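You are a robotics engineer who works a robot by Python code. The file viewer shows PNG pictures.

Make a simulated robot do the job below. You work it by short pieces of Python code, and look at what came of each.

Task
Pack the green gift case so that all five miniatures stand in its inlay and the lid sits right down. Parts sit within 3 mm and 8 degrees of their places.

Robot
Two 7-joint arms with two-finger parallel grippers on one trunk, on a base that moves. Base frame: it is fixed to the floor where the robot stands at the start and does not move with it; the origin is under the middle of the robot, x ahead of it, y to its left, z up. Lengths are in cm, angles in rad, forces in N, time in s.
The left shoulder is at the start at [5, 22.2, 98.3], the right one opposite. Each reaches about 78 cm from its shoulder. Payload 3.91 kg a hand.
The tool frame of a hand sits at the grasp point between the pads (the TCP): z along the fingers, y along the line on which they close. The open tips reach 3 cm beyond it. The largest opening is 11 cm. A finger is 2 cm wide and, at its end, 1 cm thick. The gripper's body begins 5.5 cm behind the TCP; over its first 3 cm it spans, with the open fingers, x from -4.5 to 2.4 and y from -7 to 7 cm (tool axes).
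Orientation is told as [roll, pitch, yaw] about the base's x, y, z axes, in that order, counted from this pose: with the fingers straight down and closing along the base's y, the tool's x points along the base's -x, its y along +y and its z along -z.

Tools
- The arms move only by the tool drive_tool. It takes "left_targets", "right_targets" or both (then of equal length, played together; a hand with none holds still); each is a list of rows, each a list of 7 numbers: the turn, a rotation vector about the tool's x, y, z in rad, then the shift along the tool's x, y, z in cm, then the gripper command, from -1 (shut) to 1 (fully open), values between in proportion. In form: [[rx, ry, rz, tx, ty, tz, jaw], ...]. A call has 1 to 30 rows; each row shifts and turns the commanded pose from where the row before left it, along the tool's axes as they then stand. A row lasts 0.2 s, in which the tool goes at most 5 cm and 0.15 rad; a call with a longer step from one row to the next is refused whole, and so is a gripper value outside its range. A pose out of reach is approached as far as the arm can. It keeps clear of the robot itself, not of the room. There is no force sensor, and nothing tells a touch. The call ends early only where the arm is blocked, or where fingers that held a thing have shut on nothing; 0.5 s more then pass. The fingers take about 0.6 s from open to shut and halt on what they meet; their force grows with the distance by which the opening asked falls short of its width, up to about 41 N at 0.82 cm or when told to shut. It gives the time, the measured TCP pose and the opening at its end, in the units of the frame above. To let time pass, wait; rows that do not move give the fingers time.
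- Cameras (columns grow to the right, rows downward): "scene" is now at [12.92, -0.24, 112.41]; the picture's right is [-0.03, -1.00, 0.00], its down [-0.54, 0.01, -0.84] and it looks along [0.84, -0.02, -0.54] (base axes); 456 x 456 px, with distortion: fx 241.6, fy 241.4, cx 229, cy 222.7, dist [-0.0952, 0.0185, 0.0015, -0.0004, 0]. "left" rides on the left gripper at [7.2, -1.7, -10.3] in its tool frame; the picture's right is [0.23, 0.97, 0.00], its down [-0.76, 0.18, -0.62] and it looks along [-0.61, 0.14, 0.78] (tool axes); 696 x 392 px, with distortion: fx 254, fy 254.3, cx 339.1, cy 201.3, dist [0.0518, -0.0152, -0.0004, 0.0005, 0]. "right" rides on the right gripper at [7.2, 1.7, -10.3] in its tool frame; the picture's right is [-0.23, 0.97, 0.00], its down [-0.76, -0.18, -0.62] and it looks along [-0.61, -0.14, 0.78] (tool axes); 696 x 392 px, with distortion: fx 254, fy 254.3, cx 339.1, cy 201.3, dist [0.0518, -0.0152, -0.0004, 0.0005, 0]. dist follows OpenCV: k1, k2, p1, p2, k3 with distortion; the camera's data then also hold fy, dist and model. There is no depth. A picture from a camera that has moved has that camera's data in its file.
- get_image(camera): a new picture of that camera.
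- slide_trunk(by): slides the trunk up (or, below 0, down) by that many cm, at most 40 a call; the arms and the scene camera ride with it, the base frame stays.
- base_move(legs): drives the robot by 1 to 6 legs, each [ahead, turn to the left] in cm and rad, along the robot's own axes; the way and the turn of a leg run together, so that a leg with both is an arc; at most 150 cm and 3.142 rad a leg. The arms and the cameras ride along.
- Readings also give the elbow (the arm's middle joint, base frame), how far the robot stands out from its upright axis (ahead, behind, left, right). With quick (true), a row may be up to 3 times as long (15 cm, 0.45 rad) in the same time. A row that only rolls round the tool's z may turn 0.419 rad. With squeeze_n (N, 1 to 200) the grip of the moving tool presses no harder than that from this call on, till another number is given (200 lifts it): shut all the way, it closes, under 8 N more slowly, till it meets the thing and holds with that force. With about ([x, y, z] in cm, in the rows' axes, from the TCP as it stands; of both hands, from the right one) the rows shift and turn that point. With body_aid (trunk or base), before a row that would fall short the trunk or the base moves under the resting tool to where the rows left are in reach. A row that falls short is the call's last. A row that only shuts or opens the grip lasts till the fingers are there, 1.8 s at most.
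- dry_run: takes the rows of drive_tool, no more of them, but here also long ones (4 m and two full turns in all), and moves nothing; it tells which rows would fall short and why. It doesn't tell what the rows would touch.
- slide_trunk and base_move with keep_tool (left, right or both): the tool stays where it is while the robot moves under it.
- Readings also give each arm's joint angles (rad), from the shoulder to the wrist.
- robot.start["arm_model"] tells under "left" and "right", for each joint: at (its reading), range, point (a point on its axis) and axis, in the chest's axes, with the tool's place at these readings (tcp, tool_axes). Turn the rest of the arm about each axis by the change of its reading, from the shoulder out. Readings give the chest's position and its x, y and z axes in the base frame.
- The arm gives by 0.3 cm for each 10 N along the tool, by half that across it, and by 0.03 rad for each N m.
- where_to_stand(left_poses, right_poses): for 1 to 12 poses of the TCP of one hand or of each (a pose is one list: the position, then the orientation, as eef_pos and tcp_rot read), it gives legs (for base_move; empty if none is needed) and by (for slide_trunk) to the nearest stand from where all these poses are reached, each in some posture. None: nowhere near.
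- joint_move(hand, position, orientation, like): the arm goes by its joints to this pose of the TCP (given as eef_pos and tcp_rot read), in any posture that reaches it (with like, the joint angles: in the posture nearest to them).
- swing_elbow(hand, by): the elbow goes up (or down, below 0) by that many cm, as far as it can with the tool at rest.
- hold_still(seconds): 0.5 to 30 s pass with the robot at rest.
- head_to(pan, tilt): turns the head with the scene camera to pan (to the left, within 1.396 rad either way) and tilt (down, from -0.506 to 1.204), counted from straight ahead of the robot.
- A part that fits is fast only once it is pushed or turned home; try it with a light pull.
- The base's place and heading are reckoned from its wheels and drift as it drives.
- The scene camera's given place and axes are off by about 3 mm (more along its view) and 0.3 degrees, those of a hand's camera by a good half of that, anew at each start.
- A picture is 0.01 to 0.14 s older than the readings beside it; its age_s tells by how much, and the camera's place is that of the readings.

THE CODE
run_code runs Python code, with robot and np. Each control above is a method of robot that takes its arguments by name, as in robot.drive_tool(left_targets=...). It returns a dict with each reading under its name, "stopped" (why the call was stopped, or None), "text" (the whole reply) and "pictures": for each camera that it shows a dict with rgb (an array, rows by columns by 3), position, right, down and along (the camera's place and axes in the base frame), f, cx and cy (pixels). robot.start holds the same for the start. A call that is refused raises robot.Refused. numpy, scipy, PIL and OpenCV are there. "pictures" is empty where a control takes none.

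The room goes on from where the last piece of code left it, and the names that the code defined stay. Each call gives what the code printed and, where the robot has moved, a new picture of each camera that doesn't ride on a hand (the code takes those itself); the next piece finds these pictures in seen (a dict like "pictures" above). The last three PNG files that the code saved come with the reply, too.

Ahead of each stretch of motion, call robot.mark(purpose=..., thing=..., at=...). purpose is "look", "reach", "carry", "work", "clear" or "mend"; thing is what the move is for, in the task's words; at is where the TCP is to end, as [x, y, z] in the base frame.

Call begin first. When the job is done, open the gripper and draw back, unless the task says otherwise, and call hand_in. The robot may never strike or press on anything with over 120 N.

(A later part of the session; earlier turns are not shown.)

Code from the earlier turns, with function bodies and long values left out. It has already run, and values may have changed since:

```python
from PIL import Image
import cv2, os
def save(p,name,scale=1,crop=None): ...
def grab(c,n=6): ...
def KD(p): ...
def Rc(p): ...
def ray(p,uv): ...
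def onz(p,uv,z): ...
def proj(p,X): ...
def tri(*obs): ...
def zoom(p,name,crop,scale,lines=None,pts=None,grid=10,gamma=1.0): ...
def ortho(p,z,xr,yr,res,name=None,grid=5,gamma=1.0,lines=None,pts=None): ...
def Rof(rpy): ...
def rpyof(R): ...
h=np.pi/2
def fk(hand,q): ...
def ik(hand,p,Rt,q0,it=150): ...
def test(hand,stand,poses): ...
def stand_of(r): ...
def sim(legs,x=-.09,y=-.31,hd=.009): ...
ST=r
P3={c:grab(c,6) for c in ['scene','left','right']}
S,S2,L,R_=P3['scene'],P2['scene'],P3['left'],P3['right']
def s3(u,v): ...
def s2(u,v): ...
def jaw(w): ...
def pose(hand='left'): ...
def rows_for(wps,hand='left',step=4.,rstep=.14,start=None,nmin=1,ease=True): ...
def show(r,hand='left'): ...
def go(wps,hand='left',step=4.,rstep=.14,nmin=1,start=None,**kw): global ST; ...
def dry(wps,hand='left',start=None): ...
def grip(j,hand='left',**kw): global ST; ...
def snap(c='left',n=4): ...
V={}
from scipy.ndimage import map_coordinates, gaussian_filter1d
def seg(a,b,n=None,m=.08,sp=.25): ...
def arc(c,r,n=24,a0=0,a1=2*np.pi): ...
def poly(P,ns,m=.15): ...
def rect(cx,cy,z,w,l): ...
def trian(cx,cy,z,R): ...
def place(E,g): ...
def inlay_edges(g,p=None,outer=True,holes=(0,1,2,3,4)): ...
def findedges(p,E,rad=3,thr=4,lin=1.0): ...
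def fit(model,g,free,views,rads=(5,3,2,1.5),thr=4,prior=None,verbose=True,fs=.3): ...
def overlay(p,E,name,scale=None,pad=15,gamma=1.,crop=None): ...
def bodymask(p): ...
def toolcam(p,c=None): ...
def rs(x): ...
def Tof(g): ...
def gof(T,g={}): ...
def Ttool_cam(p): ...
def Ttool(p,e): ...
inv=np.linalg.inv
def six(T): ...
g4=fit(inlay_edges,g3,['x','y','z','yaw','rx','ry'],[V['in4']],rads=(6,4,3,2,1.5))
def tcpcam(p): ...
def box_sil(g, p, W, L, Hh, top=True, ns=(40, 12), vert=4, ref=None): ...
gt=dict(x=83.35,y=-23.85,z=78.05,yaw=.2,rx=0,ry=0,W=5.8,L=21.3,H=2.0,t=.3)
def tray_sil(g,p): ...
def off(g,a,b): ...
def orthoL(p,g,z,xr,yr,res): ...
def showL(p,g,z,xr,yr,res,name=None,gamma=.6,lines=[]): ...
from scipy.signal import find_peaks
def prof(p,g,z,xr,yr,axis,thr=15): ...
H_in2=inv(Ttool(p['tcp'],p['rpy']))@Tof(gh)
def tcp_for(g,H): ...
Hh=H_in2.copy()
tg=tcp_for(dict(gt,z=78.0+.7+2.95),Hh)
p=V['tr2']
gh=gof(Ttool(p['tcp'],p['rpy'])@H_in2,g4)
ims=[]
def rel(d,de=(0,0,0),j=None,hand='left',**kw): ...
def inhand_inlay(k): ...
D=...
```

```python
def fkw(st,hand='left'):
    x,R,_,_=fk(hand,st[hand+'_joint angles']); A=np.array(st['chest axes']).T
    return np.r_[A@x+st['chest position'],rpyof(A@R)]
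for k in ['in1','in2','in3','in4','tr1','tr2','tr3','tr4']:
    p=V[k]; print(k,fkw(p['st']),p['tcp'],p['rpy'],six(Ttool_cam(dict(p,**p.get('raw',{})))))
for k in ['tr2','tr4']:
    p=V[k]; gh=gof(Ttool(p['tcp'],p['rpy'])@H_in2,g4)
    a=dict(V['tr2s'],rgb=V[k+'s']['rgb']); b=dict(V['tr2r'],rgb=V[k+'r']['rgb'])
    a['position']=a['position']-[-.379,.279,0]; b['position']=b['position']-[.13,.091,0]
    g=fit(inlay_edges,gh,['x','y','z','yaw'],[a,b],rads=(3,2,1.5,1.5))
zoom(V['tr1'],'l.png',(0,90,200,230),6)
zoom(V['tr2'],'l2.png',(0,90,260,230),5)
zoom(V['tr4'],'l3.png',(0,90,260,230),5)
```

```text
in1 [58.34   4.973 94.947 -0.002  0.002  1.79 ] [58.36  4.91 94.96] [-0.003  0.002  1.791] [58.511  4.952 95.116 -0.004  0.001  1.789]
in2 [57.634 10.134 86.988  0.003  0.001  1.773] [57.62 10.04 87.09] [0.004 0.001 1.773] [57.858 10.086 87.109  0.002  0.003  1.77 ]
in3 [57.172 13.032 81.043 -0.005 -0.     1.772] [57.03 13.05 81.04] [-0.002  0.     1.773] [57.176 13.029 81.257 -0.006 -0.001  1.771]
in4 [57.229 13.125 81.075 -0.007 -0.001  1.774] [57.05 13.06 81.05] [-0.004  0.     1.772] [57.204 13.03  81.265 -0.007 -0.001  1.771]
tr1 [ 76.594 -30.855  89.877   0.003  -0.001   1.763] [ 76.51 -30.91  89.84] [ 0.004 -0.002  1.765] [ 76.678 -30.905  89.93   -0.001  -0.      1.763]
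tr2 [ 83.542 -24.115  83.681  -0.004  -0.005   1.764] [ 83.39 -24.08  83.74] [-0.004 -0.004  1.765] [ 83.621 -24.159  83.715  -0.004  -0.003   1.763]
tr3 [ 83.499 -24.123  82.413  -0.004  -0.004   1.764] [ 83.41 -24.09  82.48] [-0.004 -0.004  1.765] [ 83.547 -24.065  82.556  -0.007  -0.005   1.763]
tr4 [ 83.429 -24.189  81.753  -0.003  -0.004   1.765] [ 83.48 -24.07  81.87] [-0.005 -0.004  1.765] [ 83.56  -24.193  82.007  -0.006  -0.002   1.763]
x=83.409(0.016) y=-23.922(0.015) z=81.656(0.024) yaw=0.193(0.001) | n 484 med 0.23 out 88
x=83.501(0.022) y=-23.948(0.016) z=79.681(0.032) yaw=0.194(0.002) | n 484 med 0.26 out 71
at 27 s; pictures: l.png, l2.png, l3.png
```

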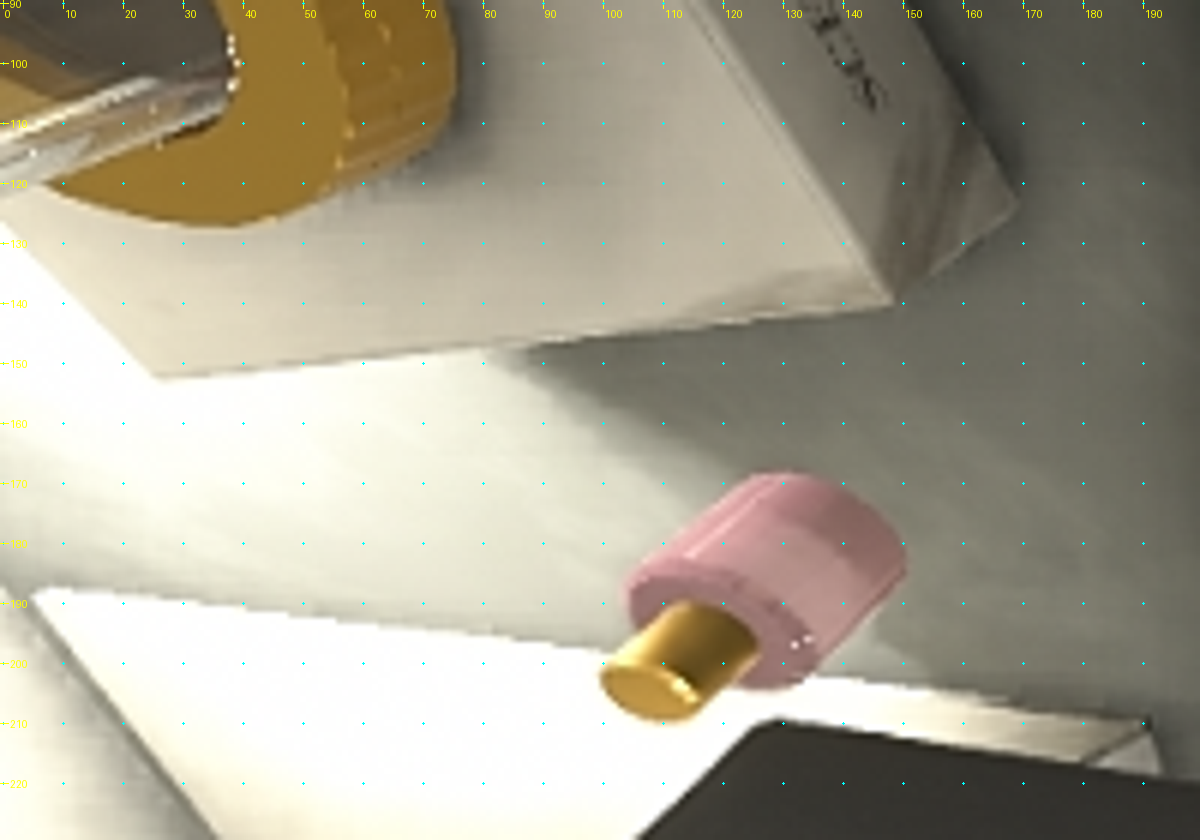

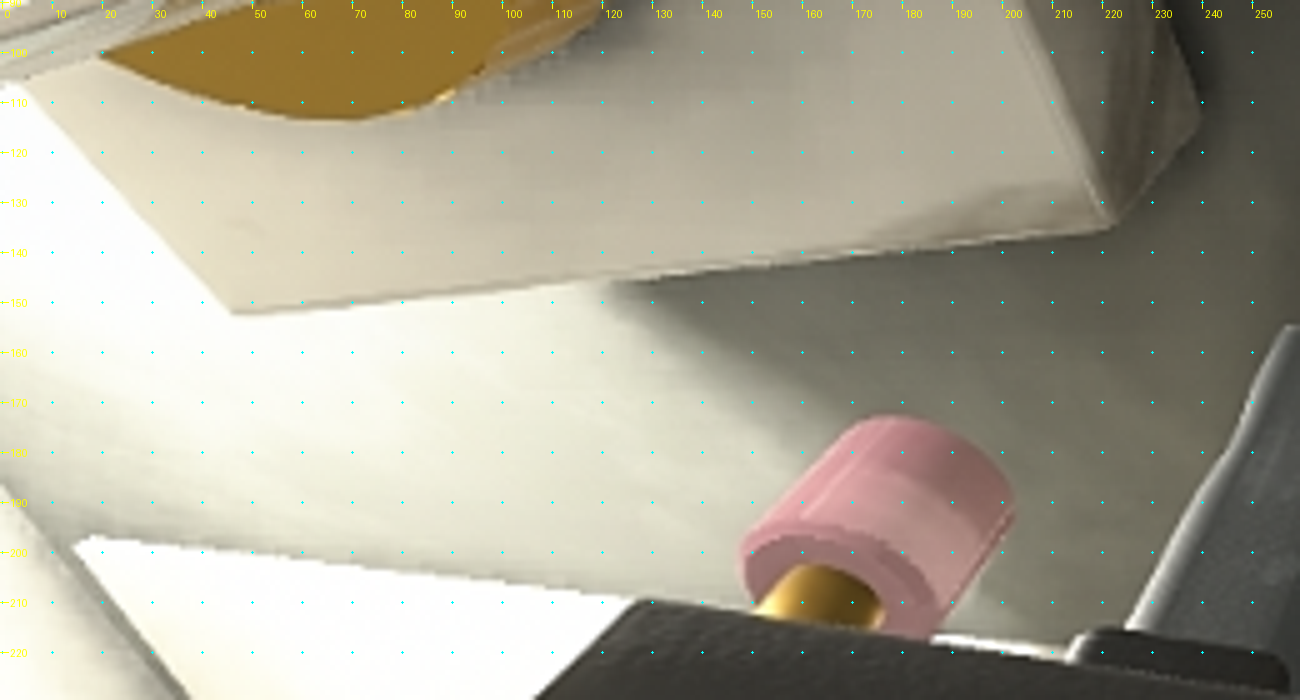

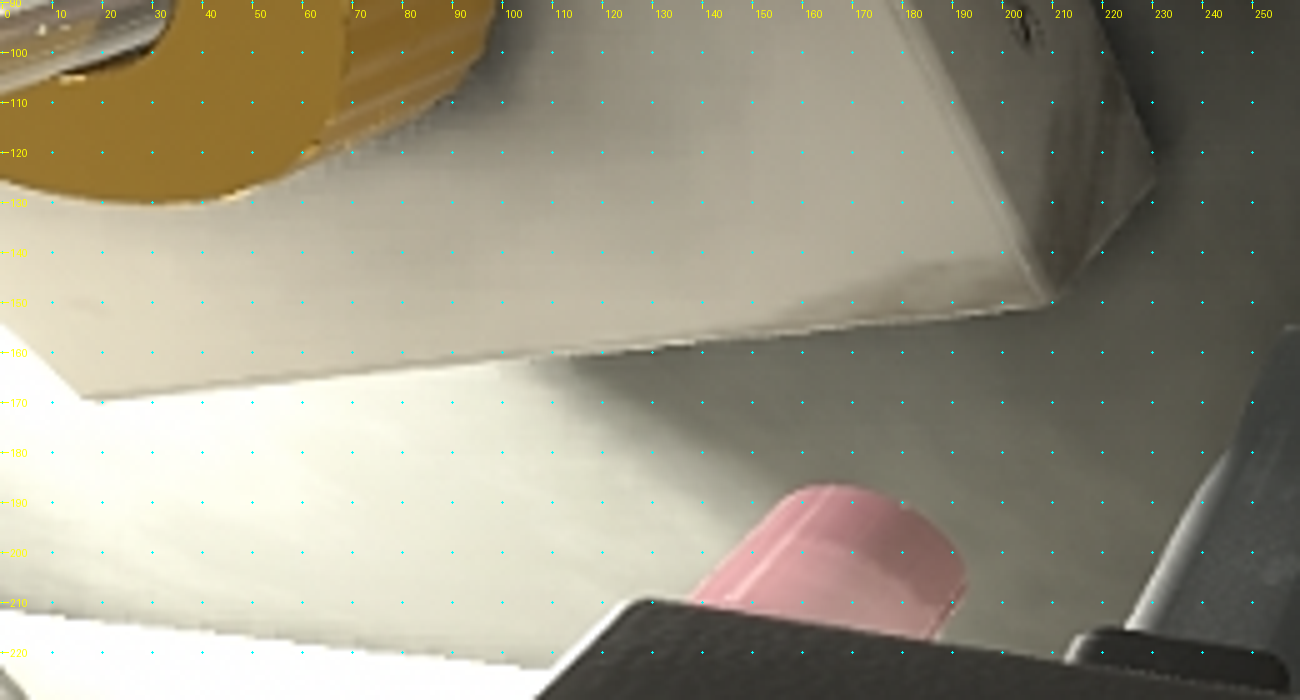

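```python
robot.mark(purpose='work',thing='inlay',at=[83.45,-24.1,81.45])
rel([0,0,-.55],step=.2)
D=inhand_inlay('tr5')
V['tr5s']=snap('scene'); V['tr5r']=snap('right')
def ext(k):
    a=dict(V['tr2s'],rgb=V[k+'s']['rgb']); b=dict(V['tr2r'],rgb=V[k+'r']['rgb'])
    a['position']=a['position']-[-.379,.279,0]; b['position']=b['position']-[.13,.091,0]
    return a,b
g=fit(inlay_edges,gh,['x','y','z','yaw'],list(ext('tr5')),rads=(3,2,1.5,1.5))
print(fkw(ST))
zoom(V['tr5'],'l3.png',(0,90,260,230),5)
zoom(V['tr5s'],'s.png',(250,160,380,240),10,gamma=.7)
```

```text
t 27.9 stopped None pos [83.48, -24.08, 81.87] rot [-0.005, -0.004, 1.765] w 4.92 q [1.463, 0.262, -1.84, 1.339, -1.611, 1.262, -0.293] elbow [68.8, -0.66, 109.71] chest [35.15, -29.59, 113.37]
  rows 4 err [ 0.   -0.01  0.55  0.    0.    0.  ]
x=83.485(0.001) y=-23.938(0.002) z=79.826(0.004) yaw=0.195(0.000) rx=-0.001(0.001) ry=-0.002(0.002) | n 150 med 0.08 out 0
{'yaw': -0.001, 'ry': -0.005, 'rx': -0.002, 'x': 0.002, 'y': -0.001, 'z': 0.009}
x=83.528(0.021) y=-23.968(0.018) z=79.655(0.032) yaw=0.196(0.002) | n 485 med 0.26 out 68
[ 83.461 -24.12   81.859  -0.004  -0.004   1.766]
at 28 s; pictures: scene, l3.png, s.png
```

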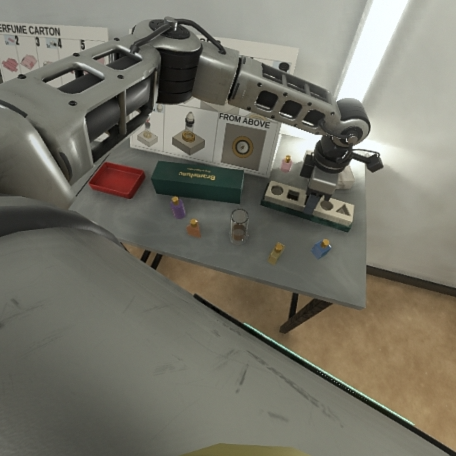

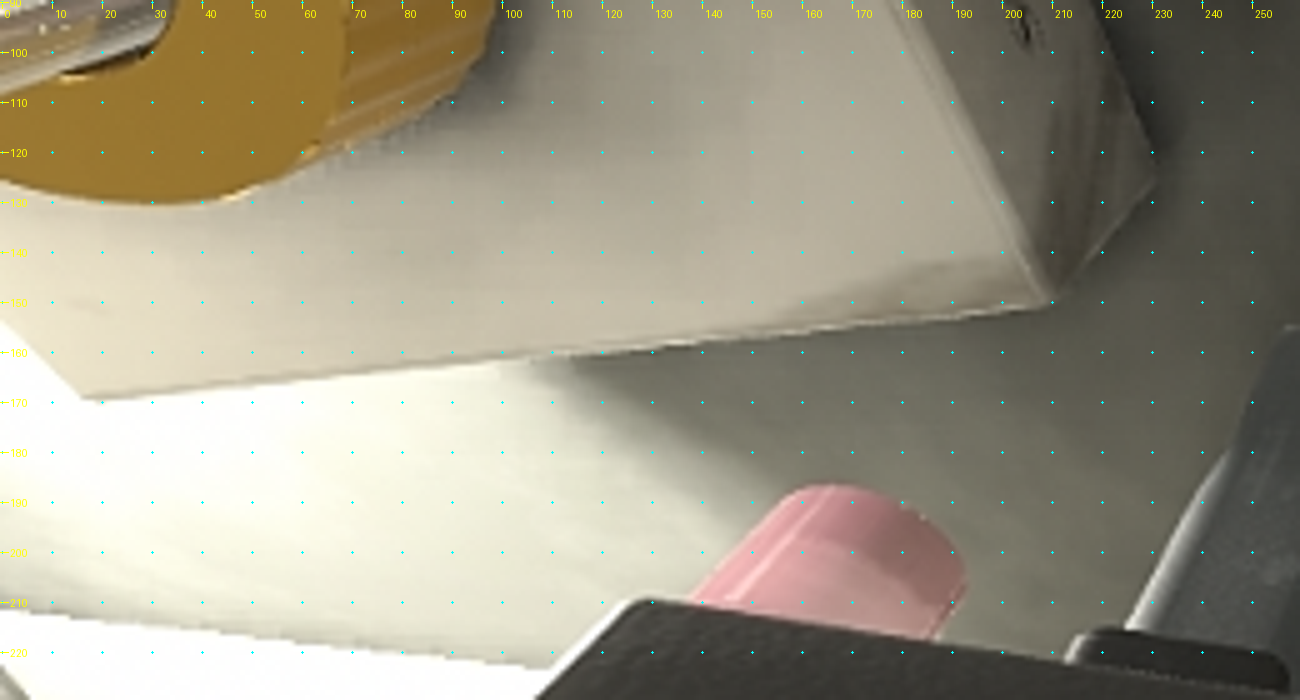

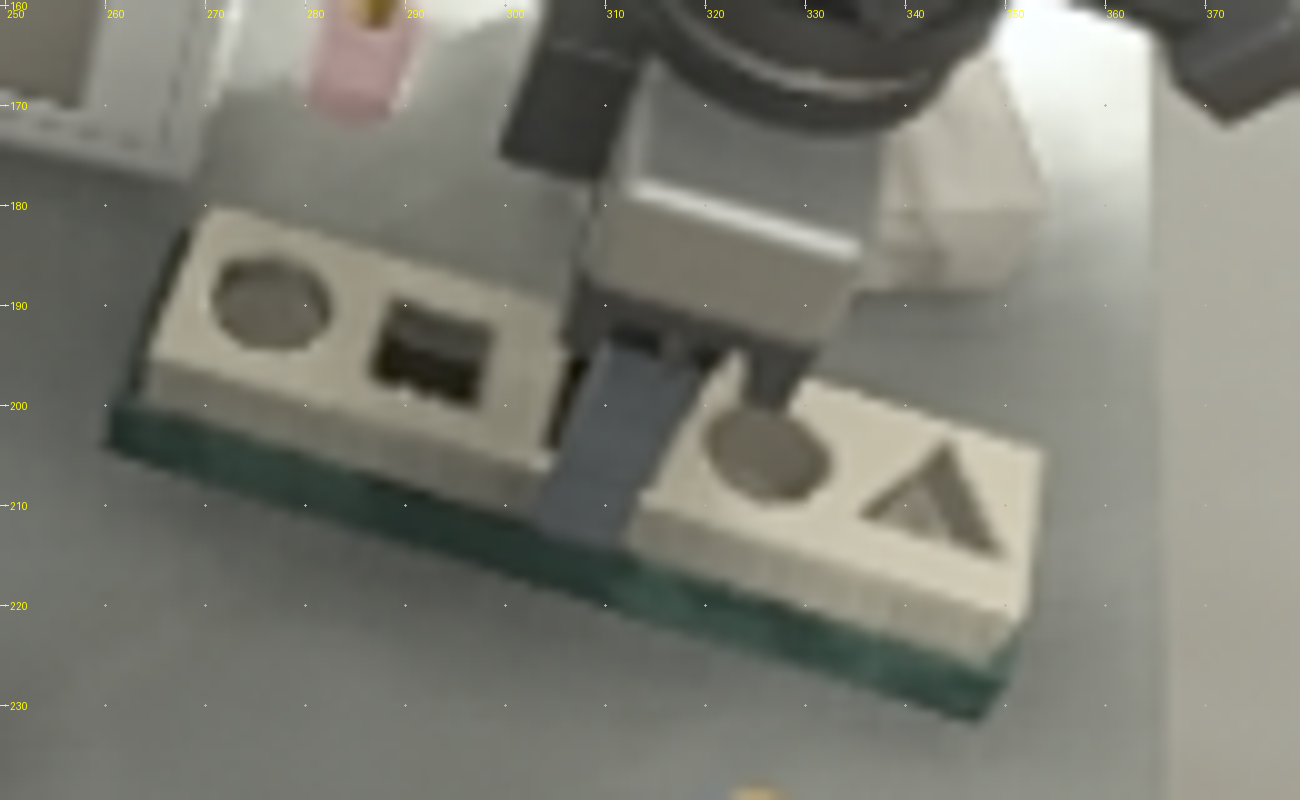

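```python
GI=gof(Ttool(V['tr5']['tcp'],V['tr5']['rpy'])@H_in2,g4); GI.update(rx=0,ry=0)
def cyl_edges(c,r,z0,z1,top='all',bot=True,n=16,nv=6,occ=None):
    a=np.arctan2(c[1],c[0]); dd=np.hypot(c[0],c[1]); b=np.arccos(min(1,r/dd)); E=[]
    if top=='all': E.append(arc((0,0,z1),r,2*n,a-np.pi,a+np.pi))
    if top=='far': E.append(arc((0,0,z1),r,n,a+b,a+2*np.pi-b))
    if bot: E.append(arc((0,0,z0),r,n,a-b*.9,a+b*.9))
    for s in (-1,1):
        u=r*np.array([np.cos(a+s*b),np.sin(a+s*b)])
        if nv: E.append(seg([*u,z0],[*u,z1],nv,.2))
    return E
def mini_local(g,c):
    E=[]; hb=g['hb']
    if g['shape']=='round': E+=cyl_edges(c,g['a'],0,hb)
    else:
        mk=lambda z,g=g: trian(0,0,z,g['a']) if g['shape']=='tri' else rect(0,0,z,g['a'],g['b'] if g['shape']=='rect' else g['a'])
        Pb,Pt=mk(0),mk(hb); n=len(Pb); vis=g['_vis']
        for i in range(n):
            j=(i+1)%n
            E.append(seg(Pt[i],Pt[j],10,.12))
            if vis[i]: E.append(seg(Pb[i],Pb[j],10,.12))
            if vis[i]!=vis[j]: E.append(seg(Pb[j],Pt[j],8,.15))
    return np.vstack(E)
def mini_model(g0,views,cap=True):
    info={}
    for p in views:
        c=(inv(Tof(g0))@np.r_[p['position'],1])[:3]; vis=None
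        if g0['shape']!='round':
            Pb=trian(0,0,0,g0['a']) if g0['shape']=='tri' else rect(0,0,0,g0['a'],g0['b'] if g0['shape']=='rect' else g0['a'])
            vis=[np.cross(Pb[(i+1)%len(Pb)]-Pb[i],c-Pb[i])[2]<0 for i in range(len(Pb))]
        E=mini_local(dict(g0,_vis=vis),c)
        keep=np.ones(len(E),bool)
        for z in np.linspace(g0['hb']+.01,g0['hb']+g0['hc'],8):
            Q=E[:,:3]+(c-E[:,:3])*((z-E[:,2])/(c[2]-E[:,2]))[:,None]; keep&=np.hypot(Q[:,0],Q[:,1])>g0['rc']+.15
        info[id(p)]=(c,vis,keep)
    def model(g,p):
        c,vis,keep=info[id(p)]
        E=[mini_local(dict(g,_vis=vis),c)[keep]]
        if cap: E+=cyl_edges(c,g['rc'],g['hb'],g['hb']+g['hc'],top='far',n=12,nv=4)
        return place(np.vstack(E),g)
    return model
def fitmini(g,free,views,name=None,rads=(6,4,3),gamma=.7,prior=None,thr=2.5):
    g=fit(mini_model(g,views),g,[k for k in free if k in('x','y','yaw')],views,rads=rads,thr=thr,verbose=False)
    m=mini_model(g,views); g=fit(m,g,free,views,rads=(3,2,1.5,1.5),thr=thr,prior=prior)
    if name: overlay(views[-1],m(g,views[-1]),name,8,pad=12,gamma=gamma)
    return g
ZL=76.3
p=V['tr2']
print([onz(p,s2(*uv),ZL) for uv in [(978,179),(1062,124),(997,234)]],[onz(p,s2(*uv),ZL) for uv in [(944,412),(974,382)]])
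M={}
M['blue']=dict(shape='sq',x=74.1,y=-30.8,z=ZL,yaw=.9,a=2.4,hb=3.5,rc=.72,hc=1.5,rx=0,ry=0)
M['yellow']=dict(shape='rect',x=68.6,y=-23.2,z=ZL,yaw=-.1,a=3.5,b=1.7,hb=3.2,rc=.72,hc=1.5,rx=0,ry=0)
M['pink']=dict(shape='round',x=93.3,y=-13.75,z=ZL,yaw=0,a=1.35,hb=2.6,rc=.72,hc=1.5,rx=0,ry=0)
M['blue']=fitmini(M['blue'],['x','y','yaw','a','hb','rc','hc'],[p],'l.png',rads=(8,6,4,3))
M['yellow']=fitmini(M['yellow'],['x','y','yaw','a','b','hb','rc','hc'],[p],'l2.png')
M['pink']=fitmini(M['pink'],['x','y','a','hb','rc','hc'],[V['tr1']],'l3.png')
```

```text
[array([ 75.571, -30.441,  76.3  ]), array([ 74.467, -32.616,  76.3  ]), array([ 73.626, -29.344,  76.3  ])] [array([ 69.561, -22.394,  76.3  ]), array([ 69.603, -24.199,  76.3  ])]
x=74.070(0.005) y=-30.989(0.001) yaw=1.080(0.002) a=2.435(0.004) hb=3.314(0.007) rc=0.582(0.005) hc=1.835(0.009) | n 96 med 0.11 out 23
x=67.936(0.021) y=-23.275(0.009) yaw=-0.047(0.006) a=3.618(0.038) b=1.788(0.017) hb=3.336(0.022) rc=0.665(0.011) hc=1.176(0.037) | n 91 med 0.20 out 22
x=93.065(0.012) y=-14.081(0.018) a=1.357(0.009) hb=2.678(0.020) rc=0.392(0.018) hc=-4.622(0.049) | n 73 med 0.19 out 11
at 28 s; pictures: l.png, l2.png, l3.png
```

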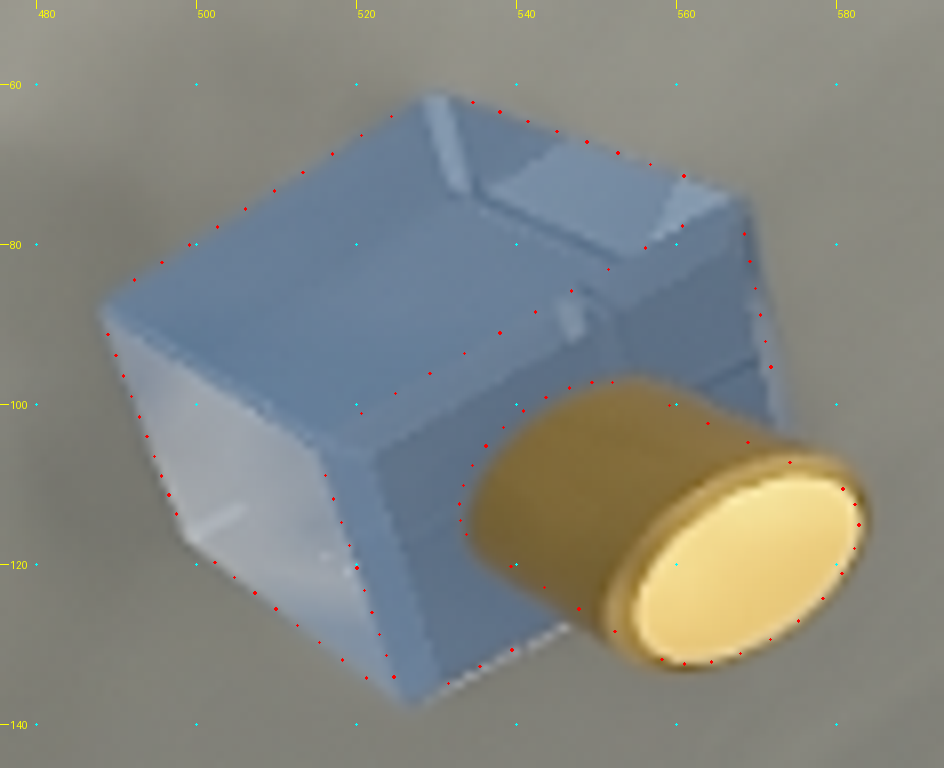

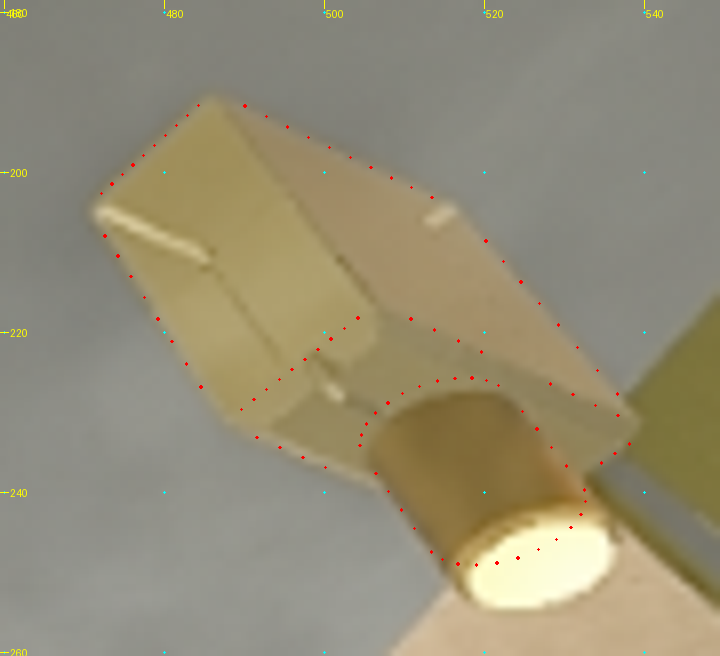

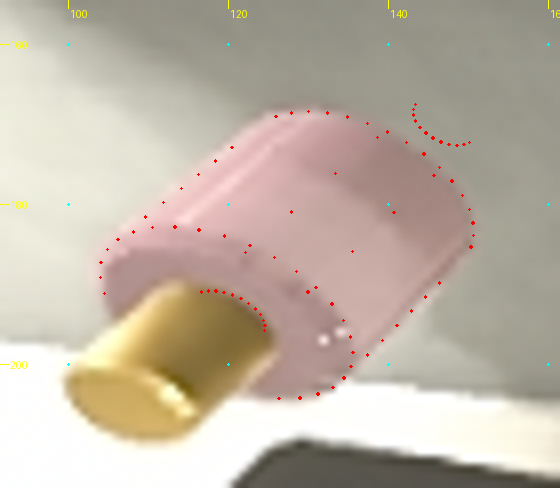

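```python
def tip(t,e,j=None):
    return list(np.array(t,float)-3*Rof(e)[:,2])+list(e)+([] if j is None else [j])
ep=[0,-.4,.52]
p,e=pose()
path=[[p[0],p[1],84.5,*e,jaw(6.6)],[83.6,-22.5,89,0,-.1,1.3,jaw(5)],tip([88.6,-16.6,84.3],ep,jaw(3.0))]
dry(path+[tip([93.1,-14,79.7],ep)])
robot.mark(purpose='clear',thing='inlay',at=path[0][:3])
grip(jaw(6.6))
robot.mark(purpose='reach',thing='pink miniature',at=tip([93.1,-14,79.7],ep)[:3])
go(path,step=3)
V['pk1']=bodymask(tcpcam(snap())); V['pk1s']=snap('scene'); V['pk1r']=snap('right')
save(V['pk1'],'l2.png',2)
zoom(V['pk1r'],'r.png',(455,0,696,210),5,gamma=.8,grid=0)
zoom(V['pk1s'],'s.png',(220,80,400,260),6,gamma=.8,grid=0)
```

```text
14 every row is in reach
t 28.6 stopped None pos [83.47, -24.09, 81.02] rot [-0.005, -0.004, 1.765] w 6.61 q [1.45, 0.258, -1.847, 1.332, -1.621, 1.25, -0.293] elbow [69.08, -1.09, 109.14] chest [35.3, -29.64, 113.2]
t 31.6 stopped None pos [87.62, -17.15, 86.87] rot [0.005, -0.392, 0.516] w 3.11 q [1.655, 0.382, -1.983, 1.56, -1.895, 1.253, -1.353] elbow [68.31, 2.76, 115.05] chest [35.29, -29.56, 113.24]
  rows 12 err [ 0.034  0.03  -0.193  0.005  0.008 -0.004]
at 32 s; pictures: scene, l2.png, r.png, s.png
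```

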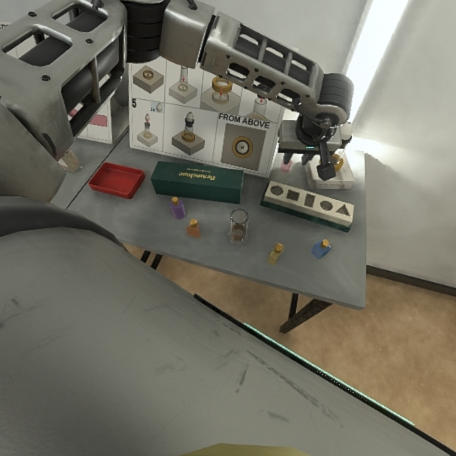

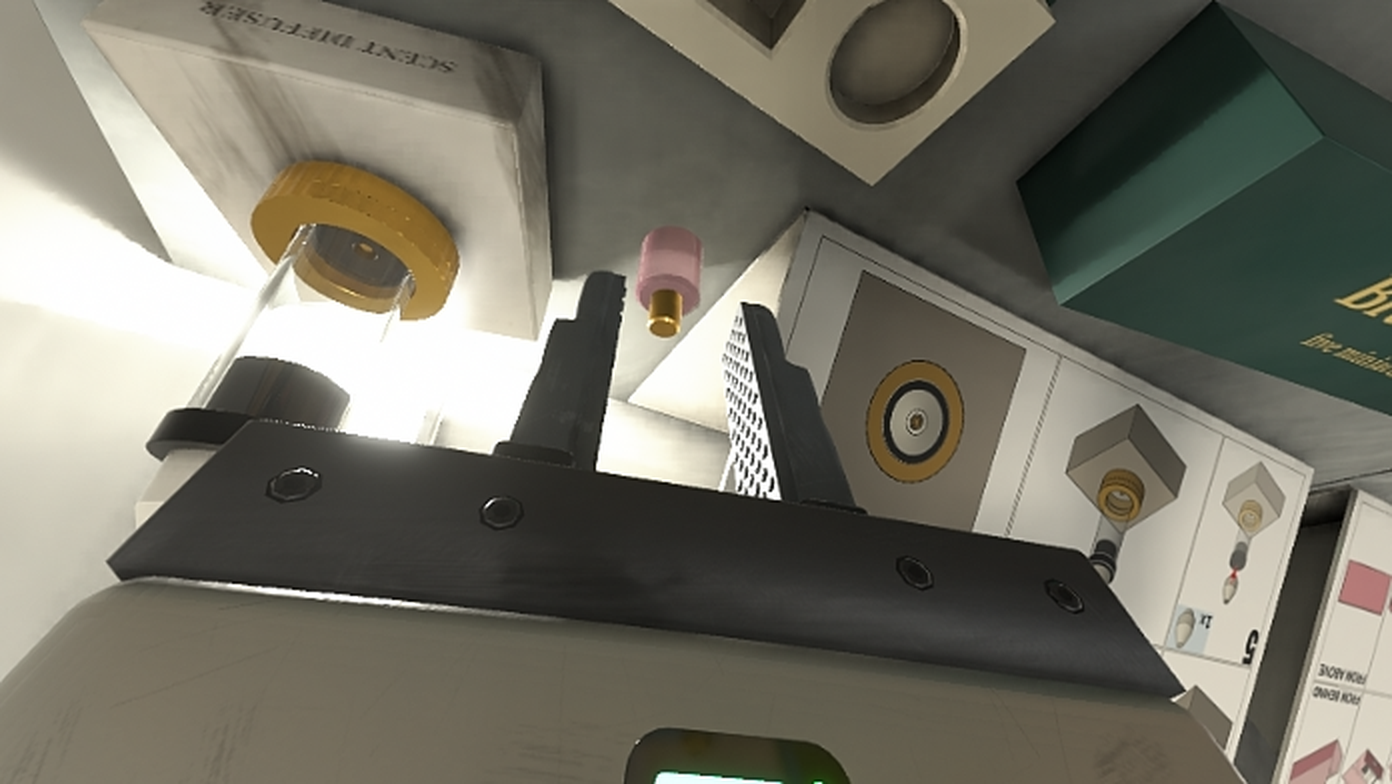

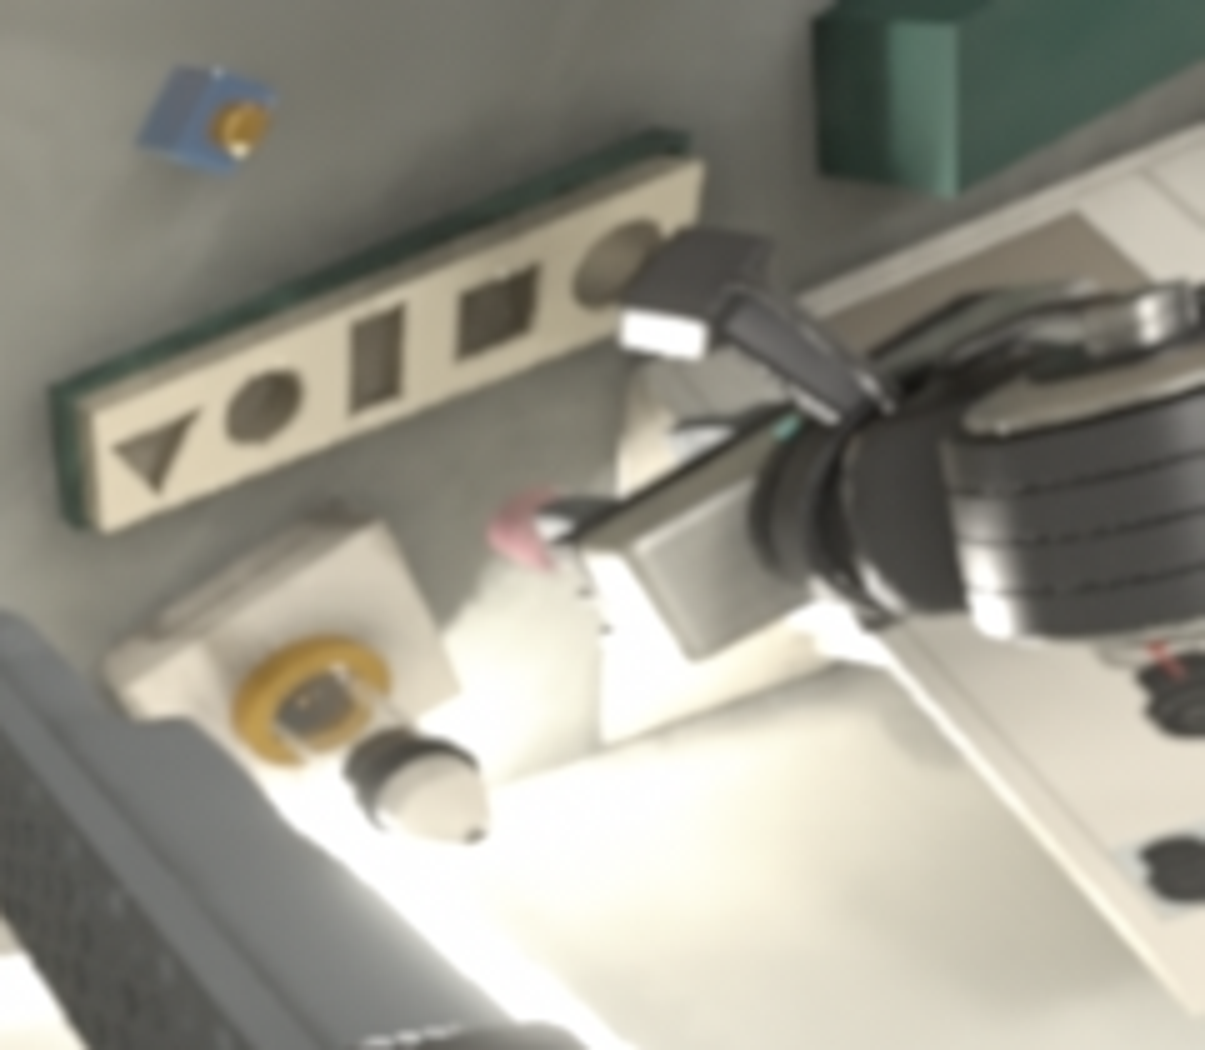

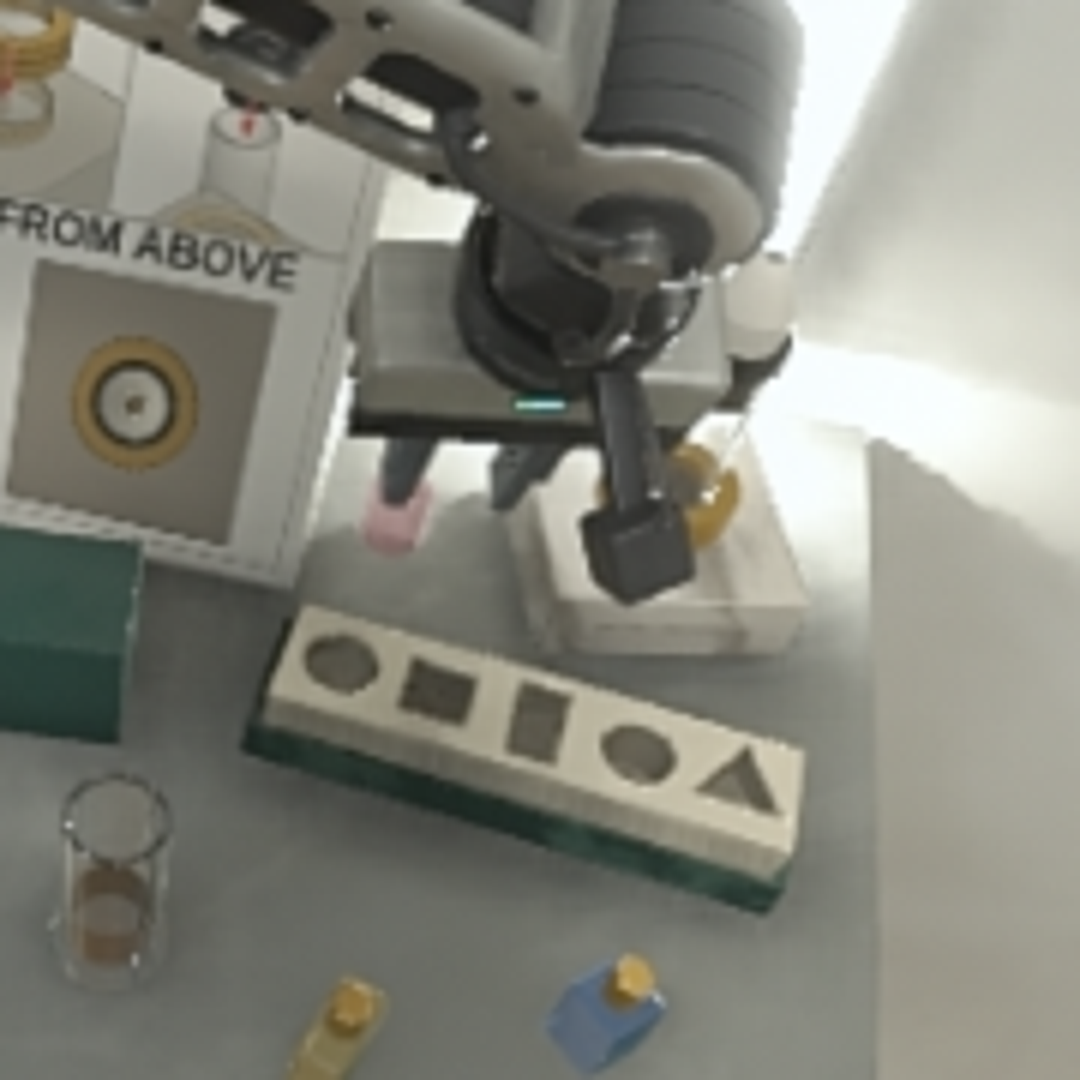

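```python
def mini_local(g,c):
    E=[]; hb=g['hb']
    if g['shape']=='round': E+=cyl_edges(c,g['a'],0,hb,top='far')
    else:
        mk=lambda z,g=g: trian(0,0,z,g['a']) if g['shape']=='tri' else rect(0,0,z,g['a'],g['b'] if g['shape']=='rect' else g['a'])
        Pb,Pt=mk(0),mk(hb); n=len(Pb); vis=g['_vis']
        for i in range(n):
            j=(i+1)%n
            if vis[i]: E.append(seg(Pb[i],Pb[j],14,.12))
            else: E.append(seg(Pt[i],Pt[j],14,.1))
            if vis[i]!=vis[j]: E.append(seg(Pb[j],Pt[j],10,.15))
    return np.vstack(E)
def mini_model(g0,views,cap=True):
    info={}
    for p in views:
        c=(inv(Tof(g0))@np.r_[p['position'],1])[:3]; vis=None
        if g0['shape']!='round':
            Pb=trian(0,0,0,g0['a']) if g0['shape']=='tri' else rect(0,0,0,g0['a'],g0['b'] if g0['shape']=='rect' else g0['a'])
            vis=[np.cross(Pb[(i+1)%len(Pb)]-Pb[i],c-Pb[i])[2]<0 for i in range(len(Pb))]
        E=mini_local(dict(g0,_vis=vis),c)
        keep=np.ones(len(E),bool)
        for z in np.linspace(g0['hb']+.01,g0['hb']+g0['hc'],8):
            Q=E[:,:3]+(c-E[:,:3])*((z-E[:,2])/(c[2]-E[:,2]))[:,None]; keep&=np.hypot(Q[:,0],Q[:,1])>g0['rc']+.15
        info[id(p)]=(c,vis,keep)
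    def model(g,p):
        c,vis,keep=info[id(p)]
        E=[mini_local(dict(g,_vis=vis),c)[keep]]
        if cap: E+=cyl_edges(c,g['rc'],g['hb']+g['ch'],g['hb']+g['hc'],top='far',n=12,nv=4)
        return place(np.vstack(E),g)
    return model
def fingermask(p):
    m=np.ones((392,696),np.uint8)
    cv2.fillPoly(m,[np.array([[0,330],[50,280],[125,206],[545,270],[600,340],[640,392],[0,392]])],0)
    c=toolcam(p); w=p['w']/2+.03
    for s in(-1,1):
        for (t,z0,z1) in [(1.0,0,3),(1.5,-3,.5),(1.8,-5,-2)]:
            X=[[x,s*y,z] for x in(-1,1) for y in(w,w+t) for z in(z0,z1)]
            cv2.fillConvexPoly(m,cv2.convexHull(np.round(proj(c,X)).astype(np.int32)),0)
    p['mask']=cv2.erode(m,np.ones((5,5),np.uint8)); return p
def look(k):
    V[k]=fingermask(tcpcam(snap())); return V[k]
p=fingermask(V['pk1'])
for k in M: M[k].update(rc=.65,hc=1.7,ch=.17)
M['pink'].update(a=1.35,hb=2.6)
g=fitmini(M['pink'],['x','y','z','hb','rc','hc','ch'],[V['tr1']])
g=fitmini(g,['x','y','z','hb','rc','hc','ch'],[p])
g=fitmini(g,['x','y','z','a','hb','rc','hc','ch'],[V['tr1'],fingermask(V['tr2']),p],'l.png')
M['pink']=g
gI=fit(inlay_edges,GI,['x','y','z','yaw'],[p],rads=(8,6,4,3,2,1.5))
overlay(p,inlay_edges(gI),'l2.png',5,crop=(290,0,540,110))
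# hole depths
def floor_edges(g,p): return place(arc((0,8,-g['d0']),g['r'],14,g['_a']-.9,g['_a']+.9),g)
c=inv(Tof(gI))@np.r_[p['position'],1]
for d0 in(.6,.9,1.2): fit(floor_edges,dict(gI,d0=d0,_a=np.arctan2(8-c[1],-c[0])),['d0'],[p],rads=(4,3,2),thr=1.5)
q=V['tr5']; gq=gof(Ttool(q['tcp'],q['rpy'])@H_in2,g4)
fit(lambda g,p:place(arc((0,-4,-g['d']),g['r'],14,h-.7,h+1.2),g),dict(gq,d=2.6),['d'],[q],rads=(4,3,2),thr=1.5)
fit(lambda g,p:place(seg([-1.5,g['rb']/2,-g['d']],[1.5,g['rb']/2,-g['d']],12),g),dict(gq,d=1.7),['d'],[q],rads=(5,3,2),thr=1.5)
fit(lambda g,p:place(seg([-1,4+g['sq']/2,-g['d']],[1,4+g['sq']/2,-g['d']],12),g),dict(gq,d=1.7),['d'],[q],rads=(5,3,2),thr=1.5)
print('board BR',tri((p,s2(807,207)),(V['tr1'],(190.5,208.5)),(L,(390,134.3))))
print('plinth F bot',tri((p,s2(542,56)),(V['tr1'],(169.3,123.5)),(V['tr2'],(240,111.5))))
print('board disc',tri((p,s2(916,421)),(P3['left'],(435.3,160)),(P3['right'],(655.3,73.7)),(P3['scene'],s3(727,441))))
```

```text
x=92.690(0.046) y=-14.801(0.082) z=77.045(0.088) hb=2.458(0.027) rc=0.642(0.008) hc=1.742(0.032) ch=0.341(0.018) | n 55 med 0.09 out 5
x=92.851(0.097) y=-13.920(0.070) z=76.195(0.137) hb=2.814(0.058) rc=0.563(0.012) hc=1.700(0.038) ch=0.038(0.040) | n 70 med 0.17 out 6
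x=93.235(0.035) y=-13.638(0.039) z=75.894(0.064) a=1.358(0.023) hb=2.759(0.083) rc=0.576(0.023) hc=1.697(0.069) ch=0.144(0.069) | n 169 med 0.41 out 51
x=83.263(0.007) y=-23.993(0.007) z=79.873(0.010) yaw=0.197(0.001) | n 68 med 0.14 out 6
d0=0.947(0.016) | n 14 med 0.24 out 2
d0=0.947(0.016) | n 14 med 0.24 out 2
d0=0.947(0.016) | n 14 med 0.24 out 2
d=2.546(0.019) | n 14 med 0.17 out 0
d=1.452(0.003) | n 12 med 0.05 out 0
d=1.502(0.013) | n 12 med 0.19 out 0
board BR (array([ 87.534, -11.412,  75.793]), [array([-2. ,  0.3]), array([1.1, 0.3]), array([0.3, 0.1])])
plinth F bot (array([ 90.187, -22.094,  75.814]), [array([-0.6,  1.9]), array([1.7, 0. ]), array([-0.3, -0.1])])
board disc (array([88.124, -2.651, 81.914]), [array([-1.2, -0.5]), array([ 0.4, -0. ]), array([-0.2, -0.9]), array([ 0.2, -0.7])])
at 32 s; pictures: l.png, l2.png
```

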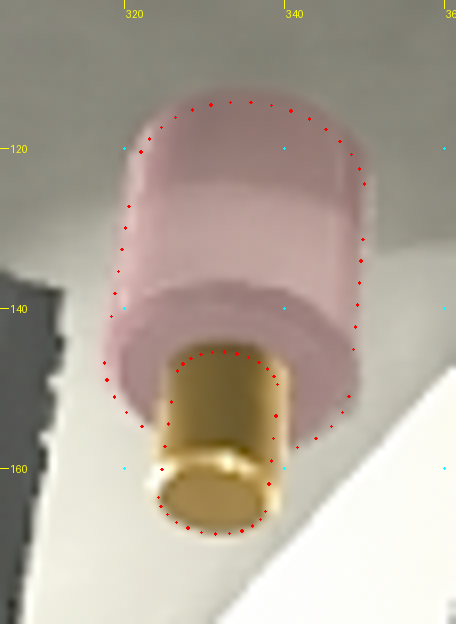

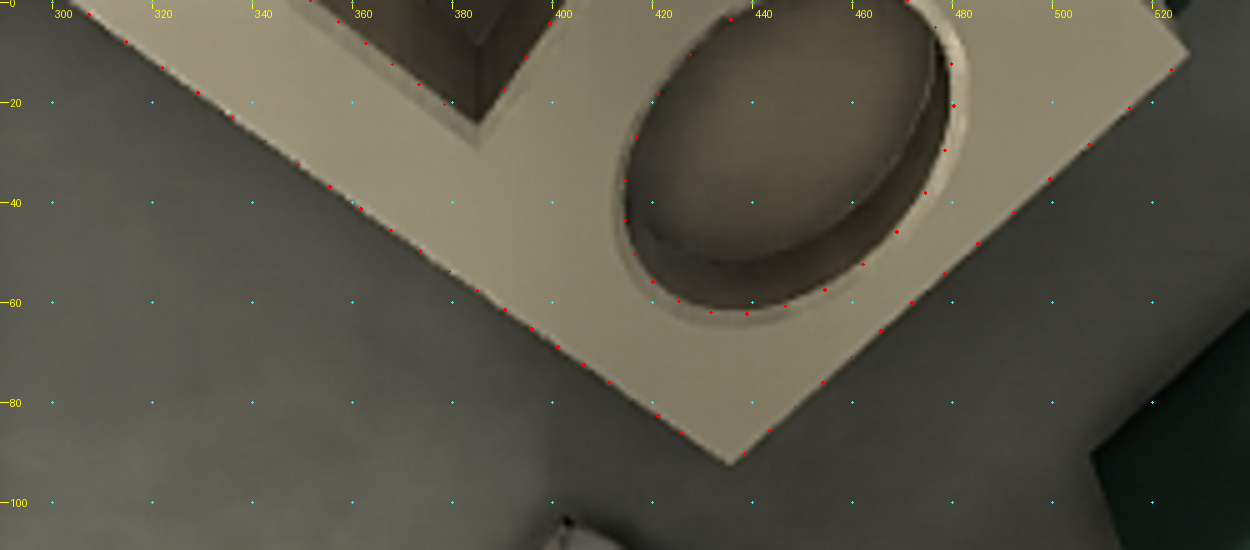

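```python
a2,b2=ext('tr2'); a5,b5=ext('pk1'); a0=dict(a2,rgb=P3['scene']['rgb'])
def prof2(p,g,z,xr,yr,axis,thr=15,sg=5):
    a,xs,ys=orthoL(p,g,z,xr,yr,100)
    pr=a.mean(1) if axis=='x' else a.mean(0); s=xs if axis=='x' else ys
    D=gaussian_filter1d(pr,sg,axis=0,order=1)*100; G=np.linalg.norm(D,axis=1)
    k,_=find_peaks(G,height=thr,prominence=thr/2)
    print(axis,xr,yr,[(round(float(s[i]),2),int(G[i]*np.sign(-D[i].sum()))) for i in k])
print(inv(Tof(gt))@np.r_[a2['position'],1], inv(Tof(gt))@np.r_[V['tr1']['position'],1])
for nm,a in [('empty',a0),('hover',a2),('seated',a5)]:
    print(nm)
    for yr in [(5,9),(-9,-5)]: prof2(a,gt,0,(-5,7),yr,'x',40)
Image.fromarray(np.vstack([np.array(showL(a,gt,0,(-5,6),(-13,12),35,gamma=.7)) for a in (a0,a2,a5)])).save('s.png')
prof2(V['tr1'],gt,0,(-3.8,3.8),(-9.5,-7),'x',60,1.5)
prof2(V['tr1'],gt,0,(1.8,3.8),(0,8),'x',60,1.5)
```

```text
[-37.624   5.287  45.84    1.   ] [ -6.453 -12.704  22.169   1.   ]
empty
x (-5, 7) (5, 9) [(2.91, 171), (1.55, -65), (-2.41, -88), (-2.86, 130), (-4.27, -114)]
x (-5, 7) (-9, -5) [(2.6, 151), (1.54, -85), (-2.44, -56), (-2.89, 156), (-4.22, -169)]
hover
x (-5, 7) (5, 9) [(4.79, 110), (1.89, -125), (0.64, 117), (-1.88, 330), (-2.47, -140), (-4.26, -110)]
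x (-5, 7) (-9, -5) [(6.01, -309), (4.68, 78), (2.18, -220), (0.59, 179), (-1.41, -46), (-1.9, 546), (-2.48, -202), (-2.92, 68), (-4.21, -167)]
seated
x (-5, 7) (5, 9) [(4.06, -212), (2.93, 131), (0.05, -160), (-1.1, 204), (-2.56, 192), (-4.31, -104)]
x (-5, 7) (-9, -5) [(4.62, 42), (4.1, -425), (3.62, 76), (2.46, 88), (0.43, -275), (-1.04, 222), (-2.59, 284), (-4.25, -174)]
x (-3.8, 3.8) (-9.5, -7) [(3.19, 154), (3.09, -903), (3.0, 719), (2.91, -124), (2.78, 592), (2.69, -224), (2.59, 504), (2.32, 79), (2.12, -286), (1.76, -63), (-2.33, 76), (-2.7, -390), (-2.84, 74), (-3.02, 191), (-3.2, -73), (-3.31, 377), (-3.42, -74), (-3.63, -80)]
x (1.8, 3.8) (0, 8) [(3.05, 258), (2.77, -266), (2.61, 749), (2.45, -77), (2.12, -96)]
at 32 s; pictures: s.png
```

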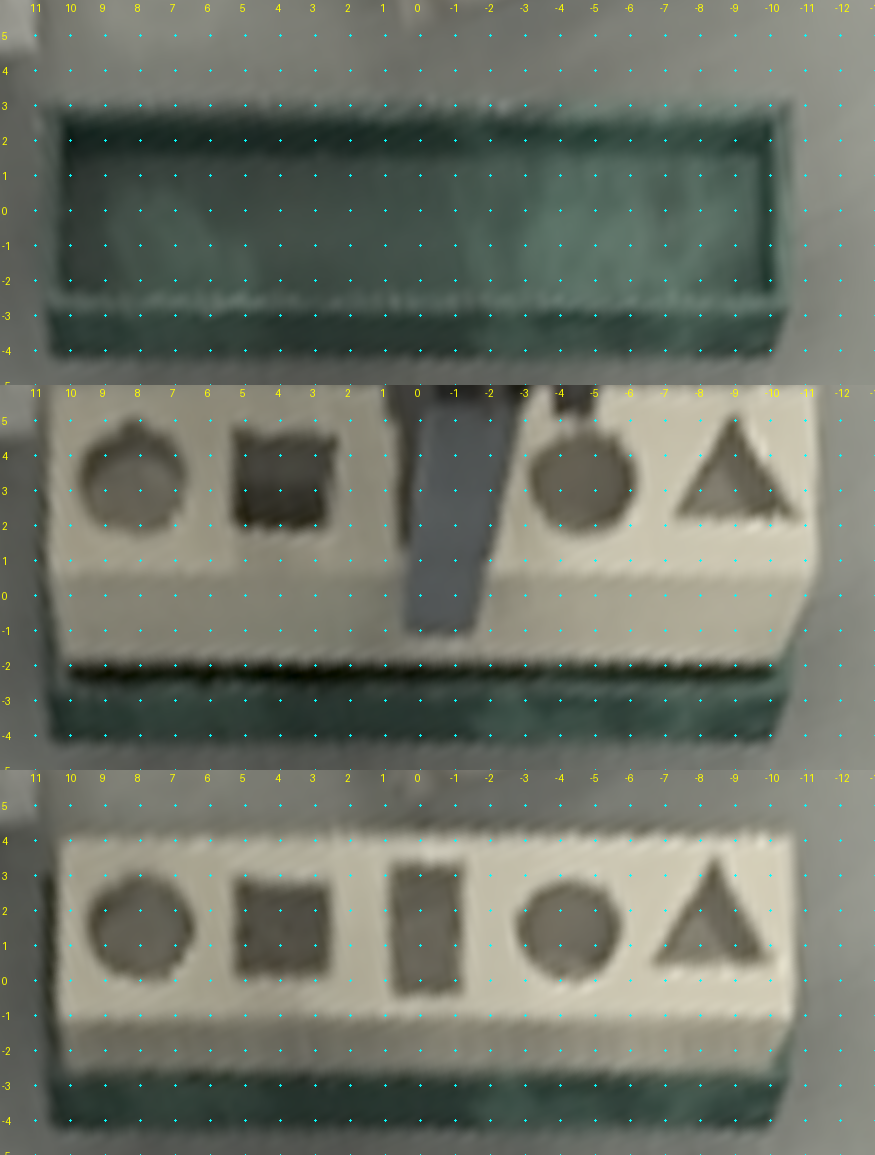

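```python
BP=np.array([[87.3,-11.65,76.2],[88.12,-2.65,81.9],[93.9,-8.8,88.1],[76.5,29.6,75.9],[91.2,33.2,102.1]])
bc=BP.mean(0); bn=np.linalg.svd(BP-bc)[2][2]; bn*=-np.sign(bn[0]); print(bn,(BP-bc)@bn)
bt=np.cross([0,0,1],-bn); bt/=np.linalg.norm(bt); bu=np.cross(-bn,bt)
OB={'board':np.array([BP[0]+a*bt+b*bu for a in np.arange(0,43,.5) for b in np.arange(0,30.5,.5)]),
    'diff':np.array([[97.8+r*np.cos(a),-23.9+r*np.sin(a),z] for z,r in [(81,3.2),(82,3.2),(84,1.8),(86,1.9),(87,2.3),(88,2.3),(89,2.1),(90,1.9),(91,1.5),(92.3,.6)] for a in np.arange(0,6.3,.3)]),
    'glass':np.array([[67.9+2.4*np.cos(a),-13.9+2.4*np.sin(a),z] for z in (79,81,83,85) for a in np.arange(0,6.3,.3)])}
def clear(P):
    Ti=inv(Ttool(P[:3],P[3:6])); out={}
    for k,X in OB.items():
        Y=X@Ti[:3,:3].T+Ti[:3,3]; ds=[]
        for lo,hi in [([-4.5,-7,-12],[2.4,7,-5.5]),([-4.5,-4.5,-24],[4.5,4.5,-12]),([5.5,-3.7,-14],[10.5,.3,-8.8])]:
            ds.append(round(float(np.linalg.norm(np.maximum(0,np.maximum(lo-Y,Y-hi)),axis=1).min()),1))
        out[k]=ds
    return out
p=V['pk1']
g=fitmini(dict(M['pink'],x=92.7,y=-14.03,z=76.4,a=1.35,rc=.65),['x','y','a','hb','hc','ch'],[p])
M['pink']=g
for yw in(.35,.45,.52,.6):
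    for pt in(-.4,-.45): print(yw,pt,clear(tip([92.9,-13.95,79.7],[0,pt,yw])))
```

```text
[-0.837 -0.217  0.503] [-0.012  0.218 -0.167 -0.068  0.029]
x=92.690(0.020) y=-14.027(0.020) a=1.338(0.017) hb=2.762(0.063) hc=1.606(0.055) ch=0.139(0.052) | n 70 med 0.23 out 12
0.35 -0.4 {'board': [2.0, 7.2, 11.1], 'diff': [2.0, 7.1, 10.8], 'glass': [15.0, 13.5, 10.0]}
0.35 -0.45 {'board': [2.4, 7.8, 11.3], 'diff': [2.0, 7.3, 11.2], 'glass': [14.3, 12.8, 9.5]}
0.45 -0.4 {'board': [2.3, 7.4, 11.5], 'diff': [2.0, 6.8, 9.9], 'glass': [14.5, 13.5, 11.1]}
0.45 -0.45 {'board': [2.7, 8.0, 11.6], 'diff': [2.0, 7.0, 10.3], 'glass': [13.9, 12.8, 10.6]}
0.52 -0.4 {'board': [2.4, 7.6, 11.7], 'diff': [1.9, 6.6, 9.3], 'glass': [14.2, 13.6, 11.9]}
0.52 -0.45 {'board': [2.9, 8.2, 11.8], 'diff': [1.9, 6.7, 9.6], 'glass': [13.6, 12.9, 11.5]}
0.6 -0.4 {'board': [2.6, 7.7, 11.9], 'diff': [1.7, 6.3, 8.6], 'glass': [14.0, 13.8, 12.9]}
0.6 -0.45 {'board': [3.1, 8.4, 12.1], 'diff': [1.7, 6.4, 8.9], 'glass': [13.4, 13.1, 12.6]}
at 32 s; pictures: none, as the robot has not moved
```

```python
ep=[0,-.4,.5]
go([tip([92.3,-14.25,81.7],ep)],step=2)
p=look('pk2')
g=fitmini(M['pink'],['x','y','a','hb','hc','ch'],[p],'l.png',rads=(8,6,4,3))
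g2_=fitmini(g,['x','y','z','a','hb','hc','ch'],[V['pk1'],p])
save(p,'l2.png',2)
```

```text
t 33.6 stopped None pos [91.29, -14.91, 84.56] rot [-0.006, -0.402, 0.504] w 3.11 q [1.593, 0.379, -1.995, 1.396, -1.911, 1.159, -1.485] elbow [68.34, 2.34, 113.16] chest [35.29, -29.57, 113.24]
  rows 4 err [ 0.015 -0.1    0.097 -0.006 -0.002  0.004]
x=92.782(0.018) y=-14.066(0.014) a=1.244(0.013) hb=2.963(0.046) hc=1.514(0.041) ch=0.027(0.038) | n 70 med 0.25 out 7
x=93.648(0.188) y=-13.415(0.141) z=75.141(0.270) a=1.361(0.029) hb=3.207(0.087) hc=1.646(0.069) ch=-0.035(0.054) | n 136 med 0.36 out 33
at 34 s; pictures: scene, l.png, l2.png
```

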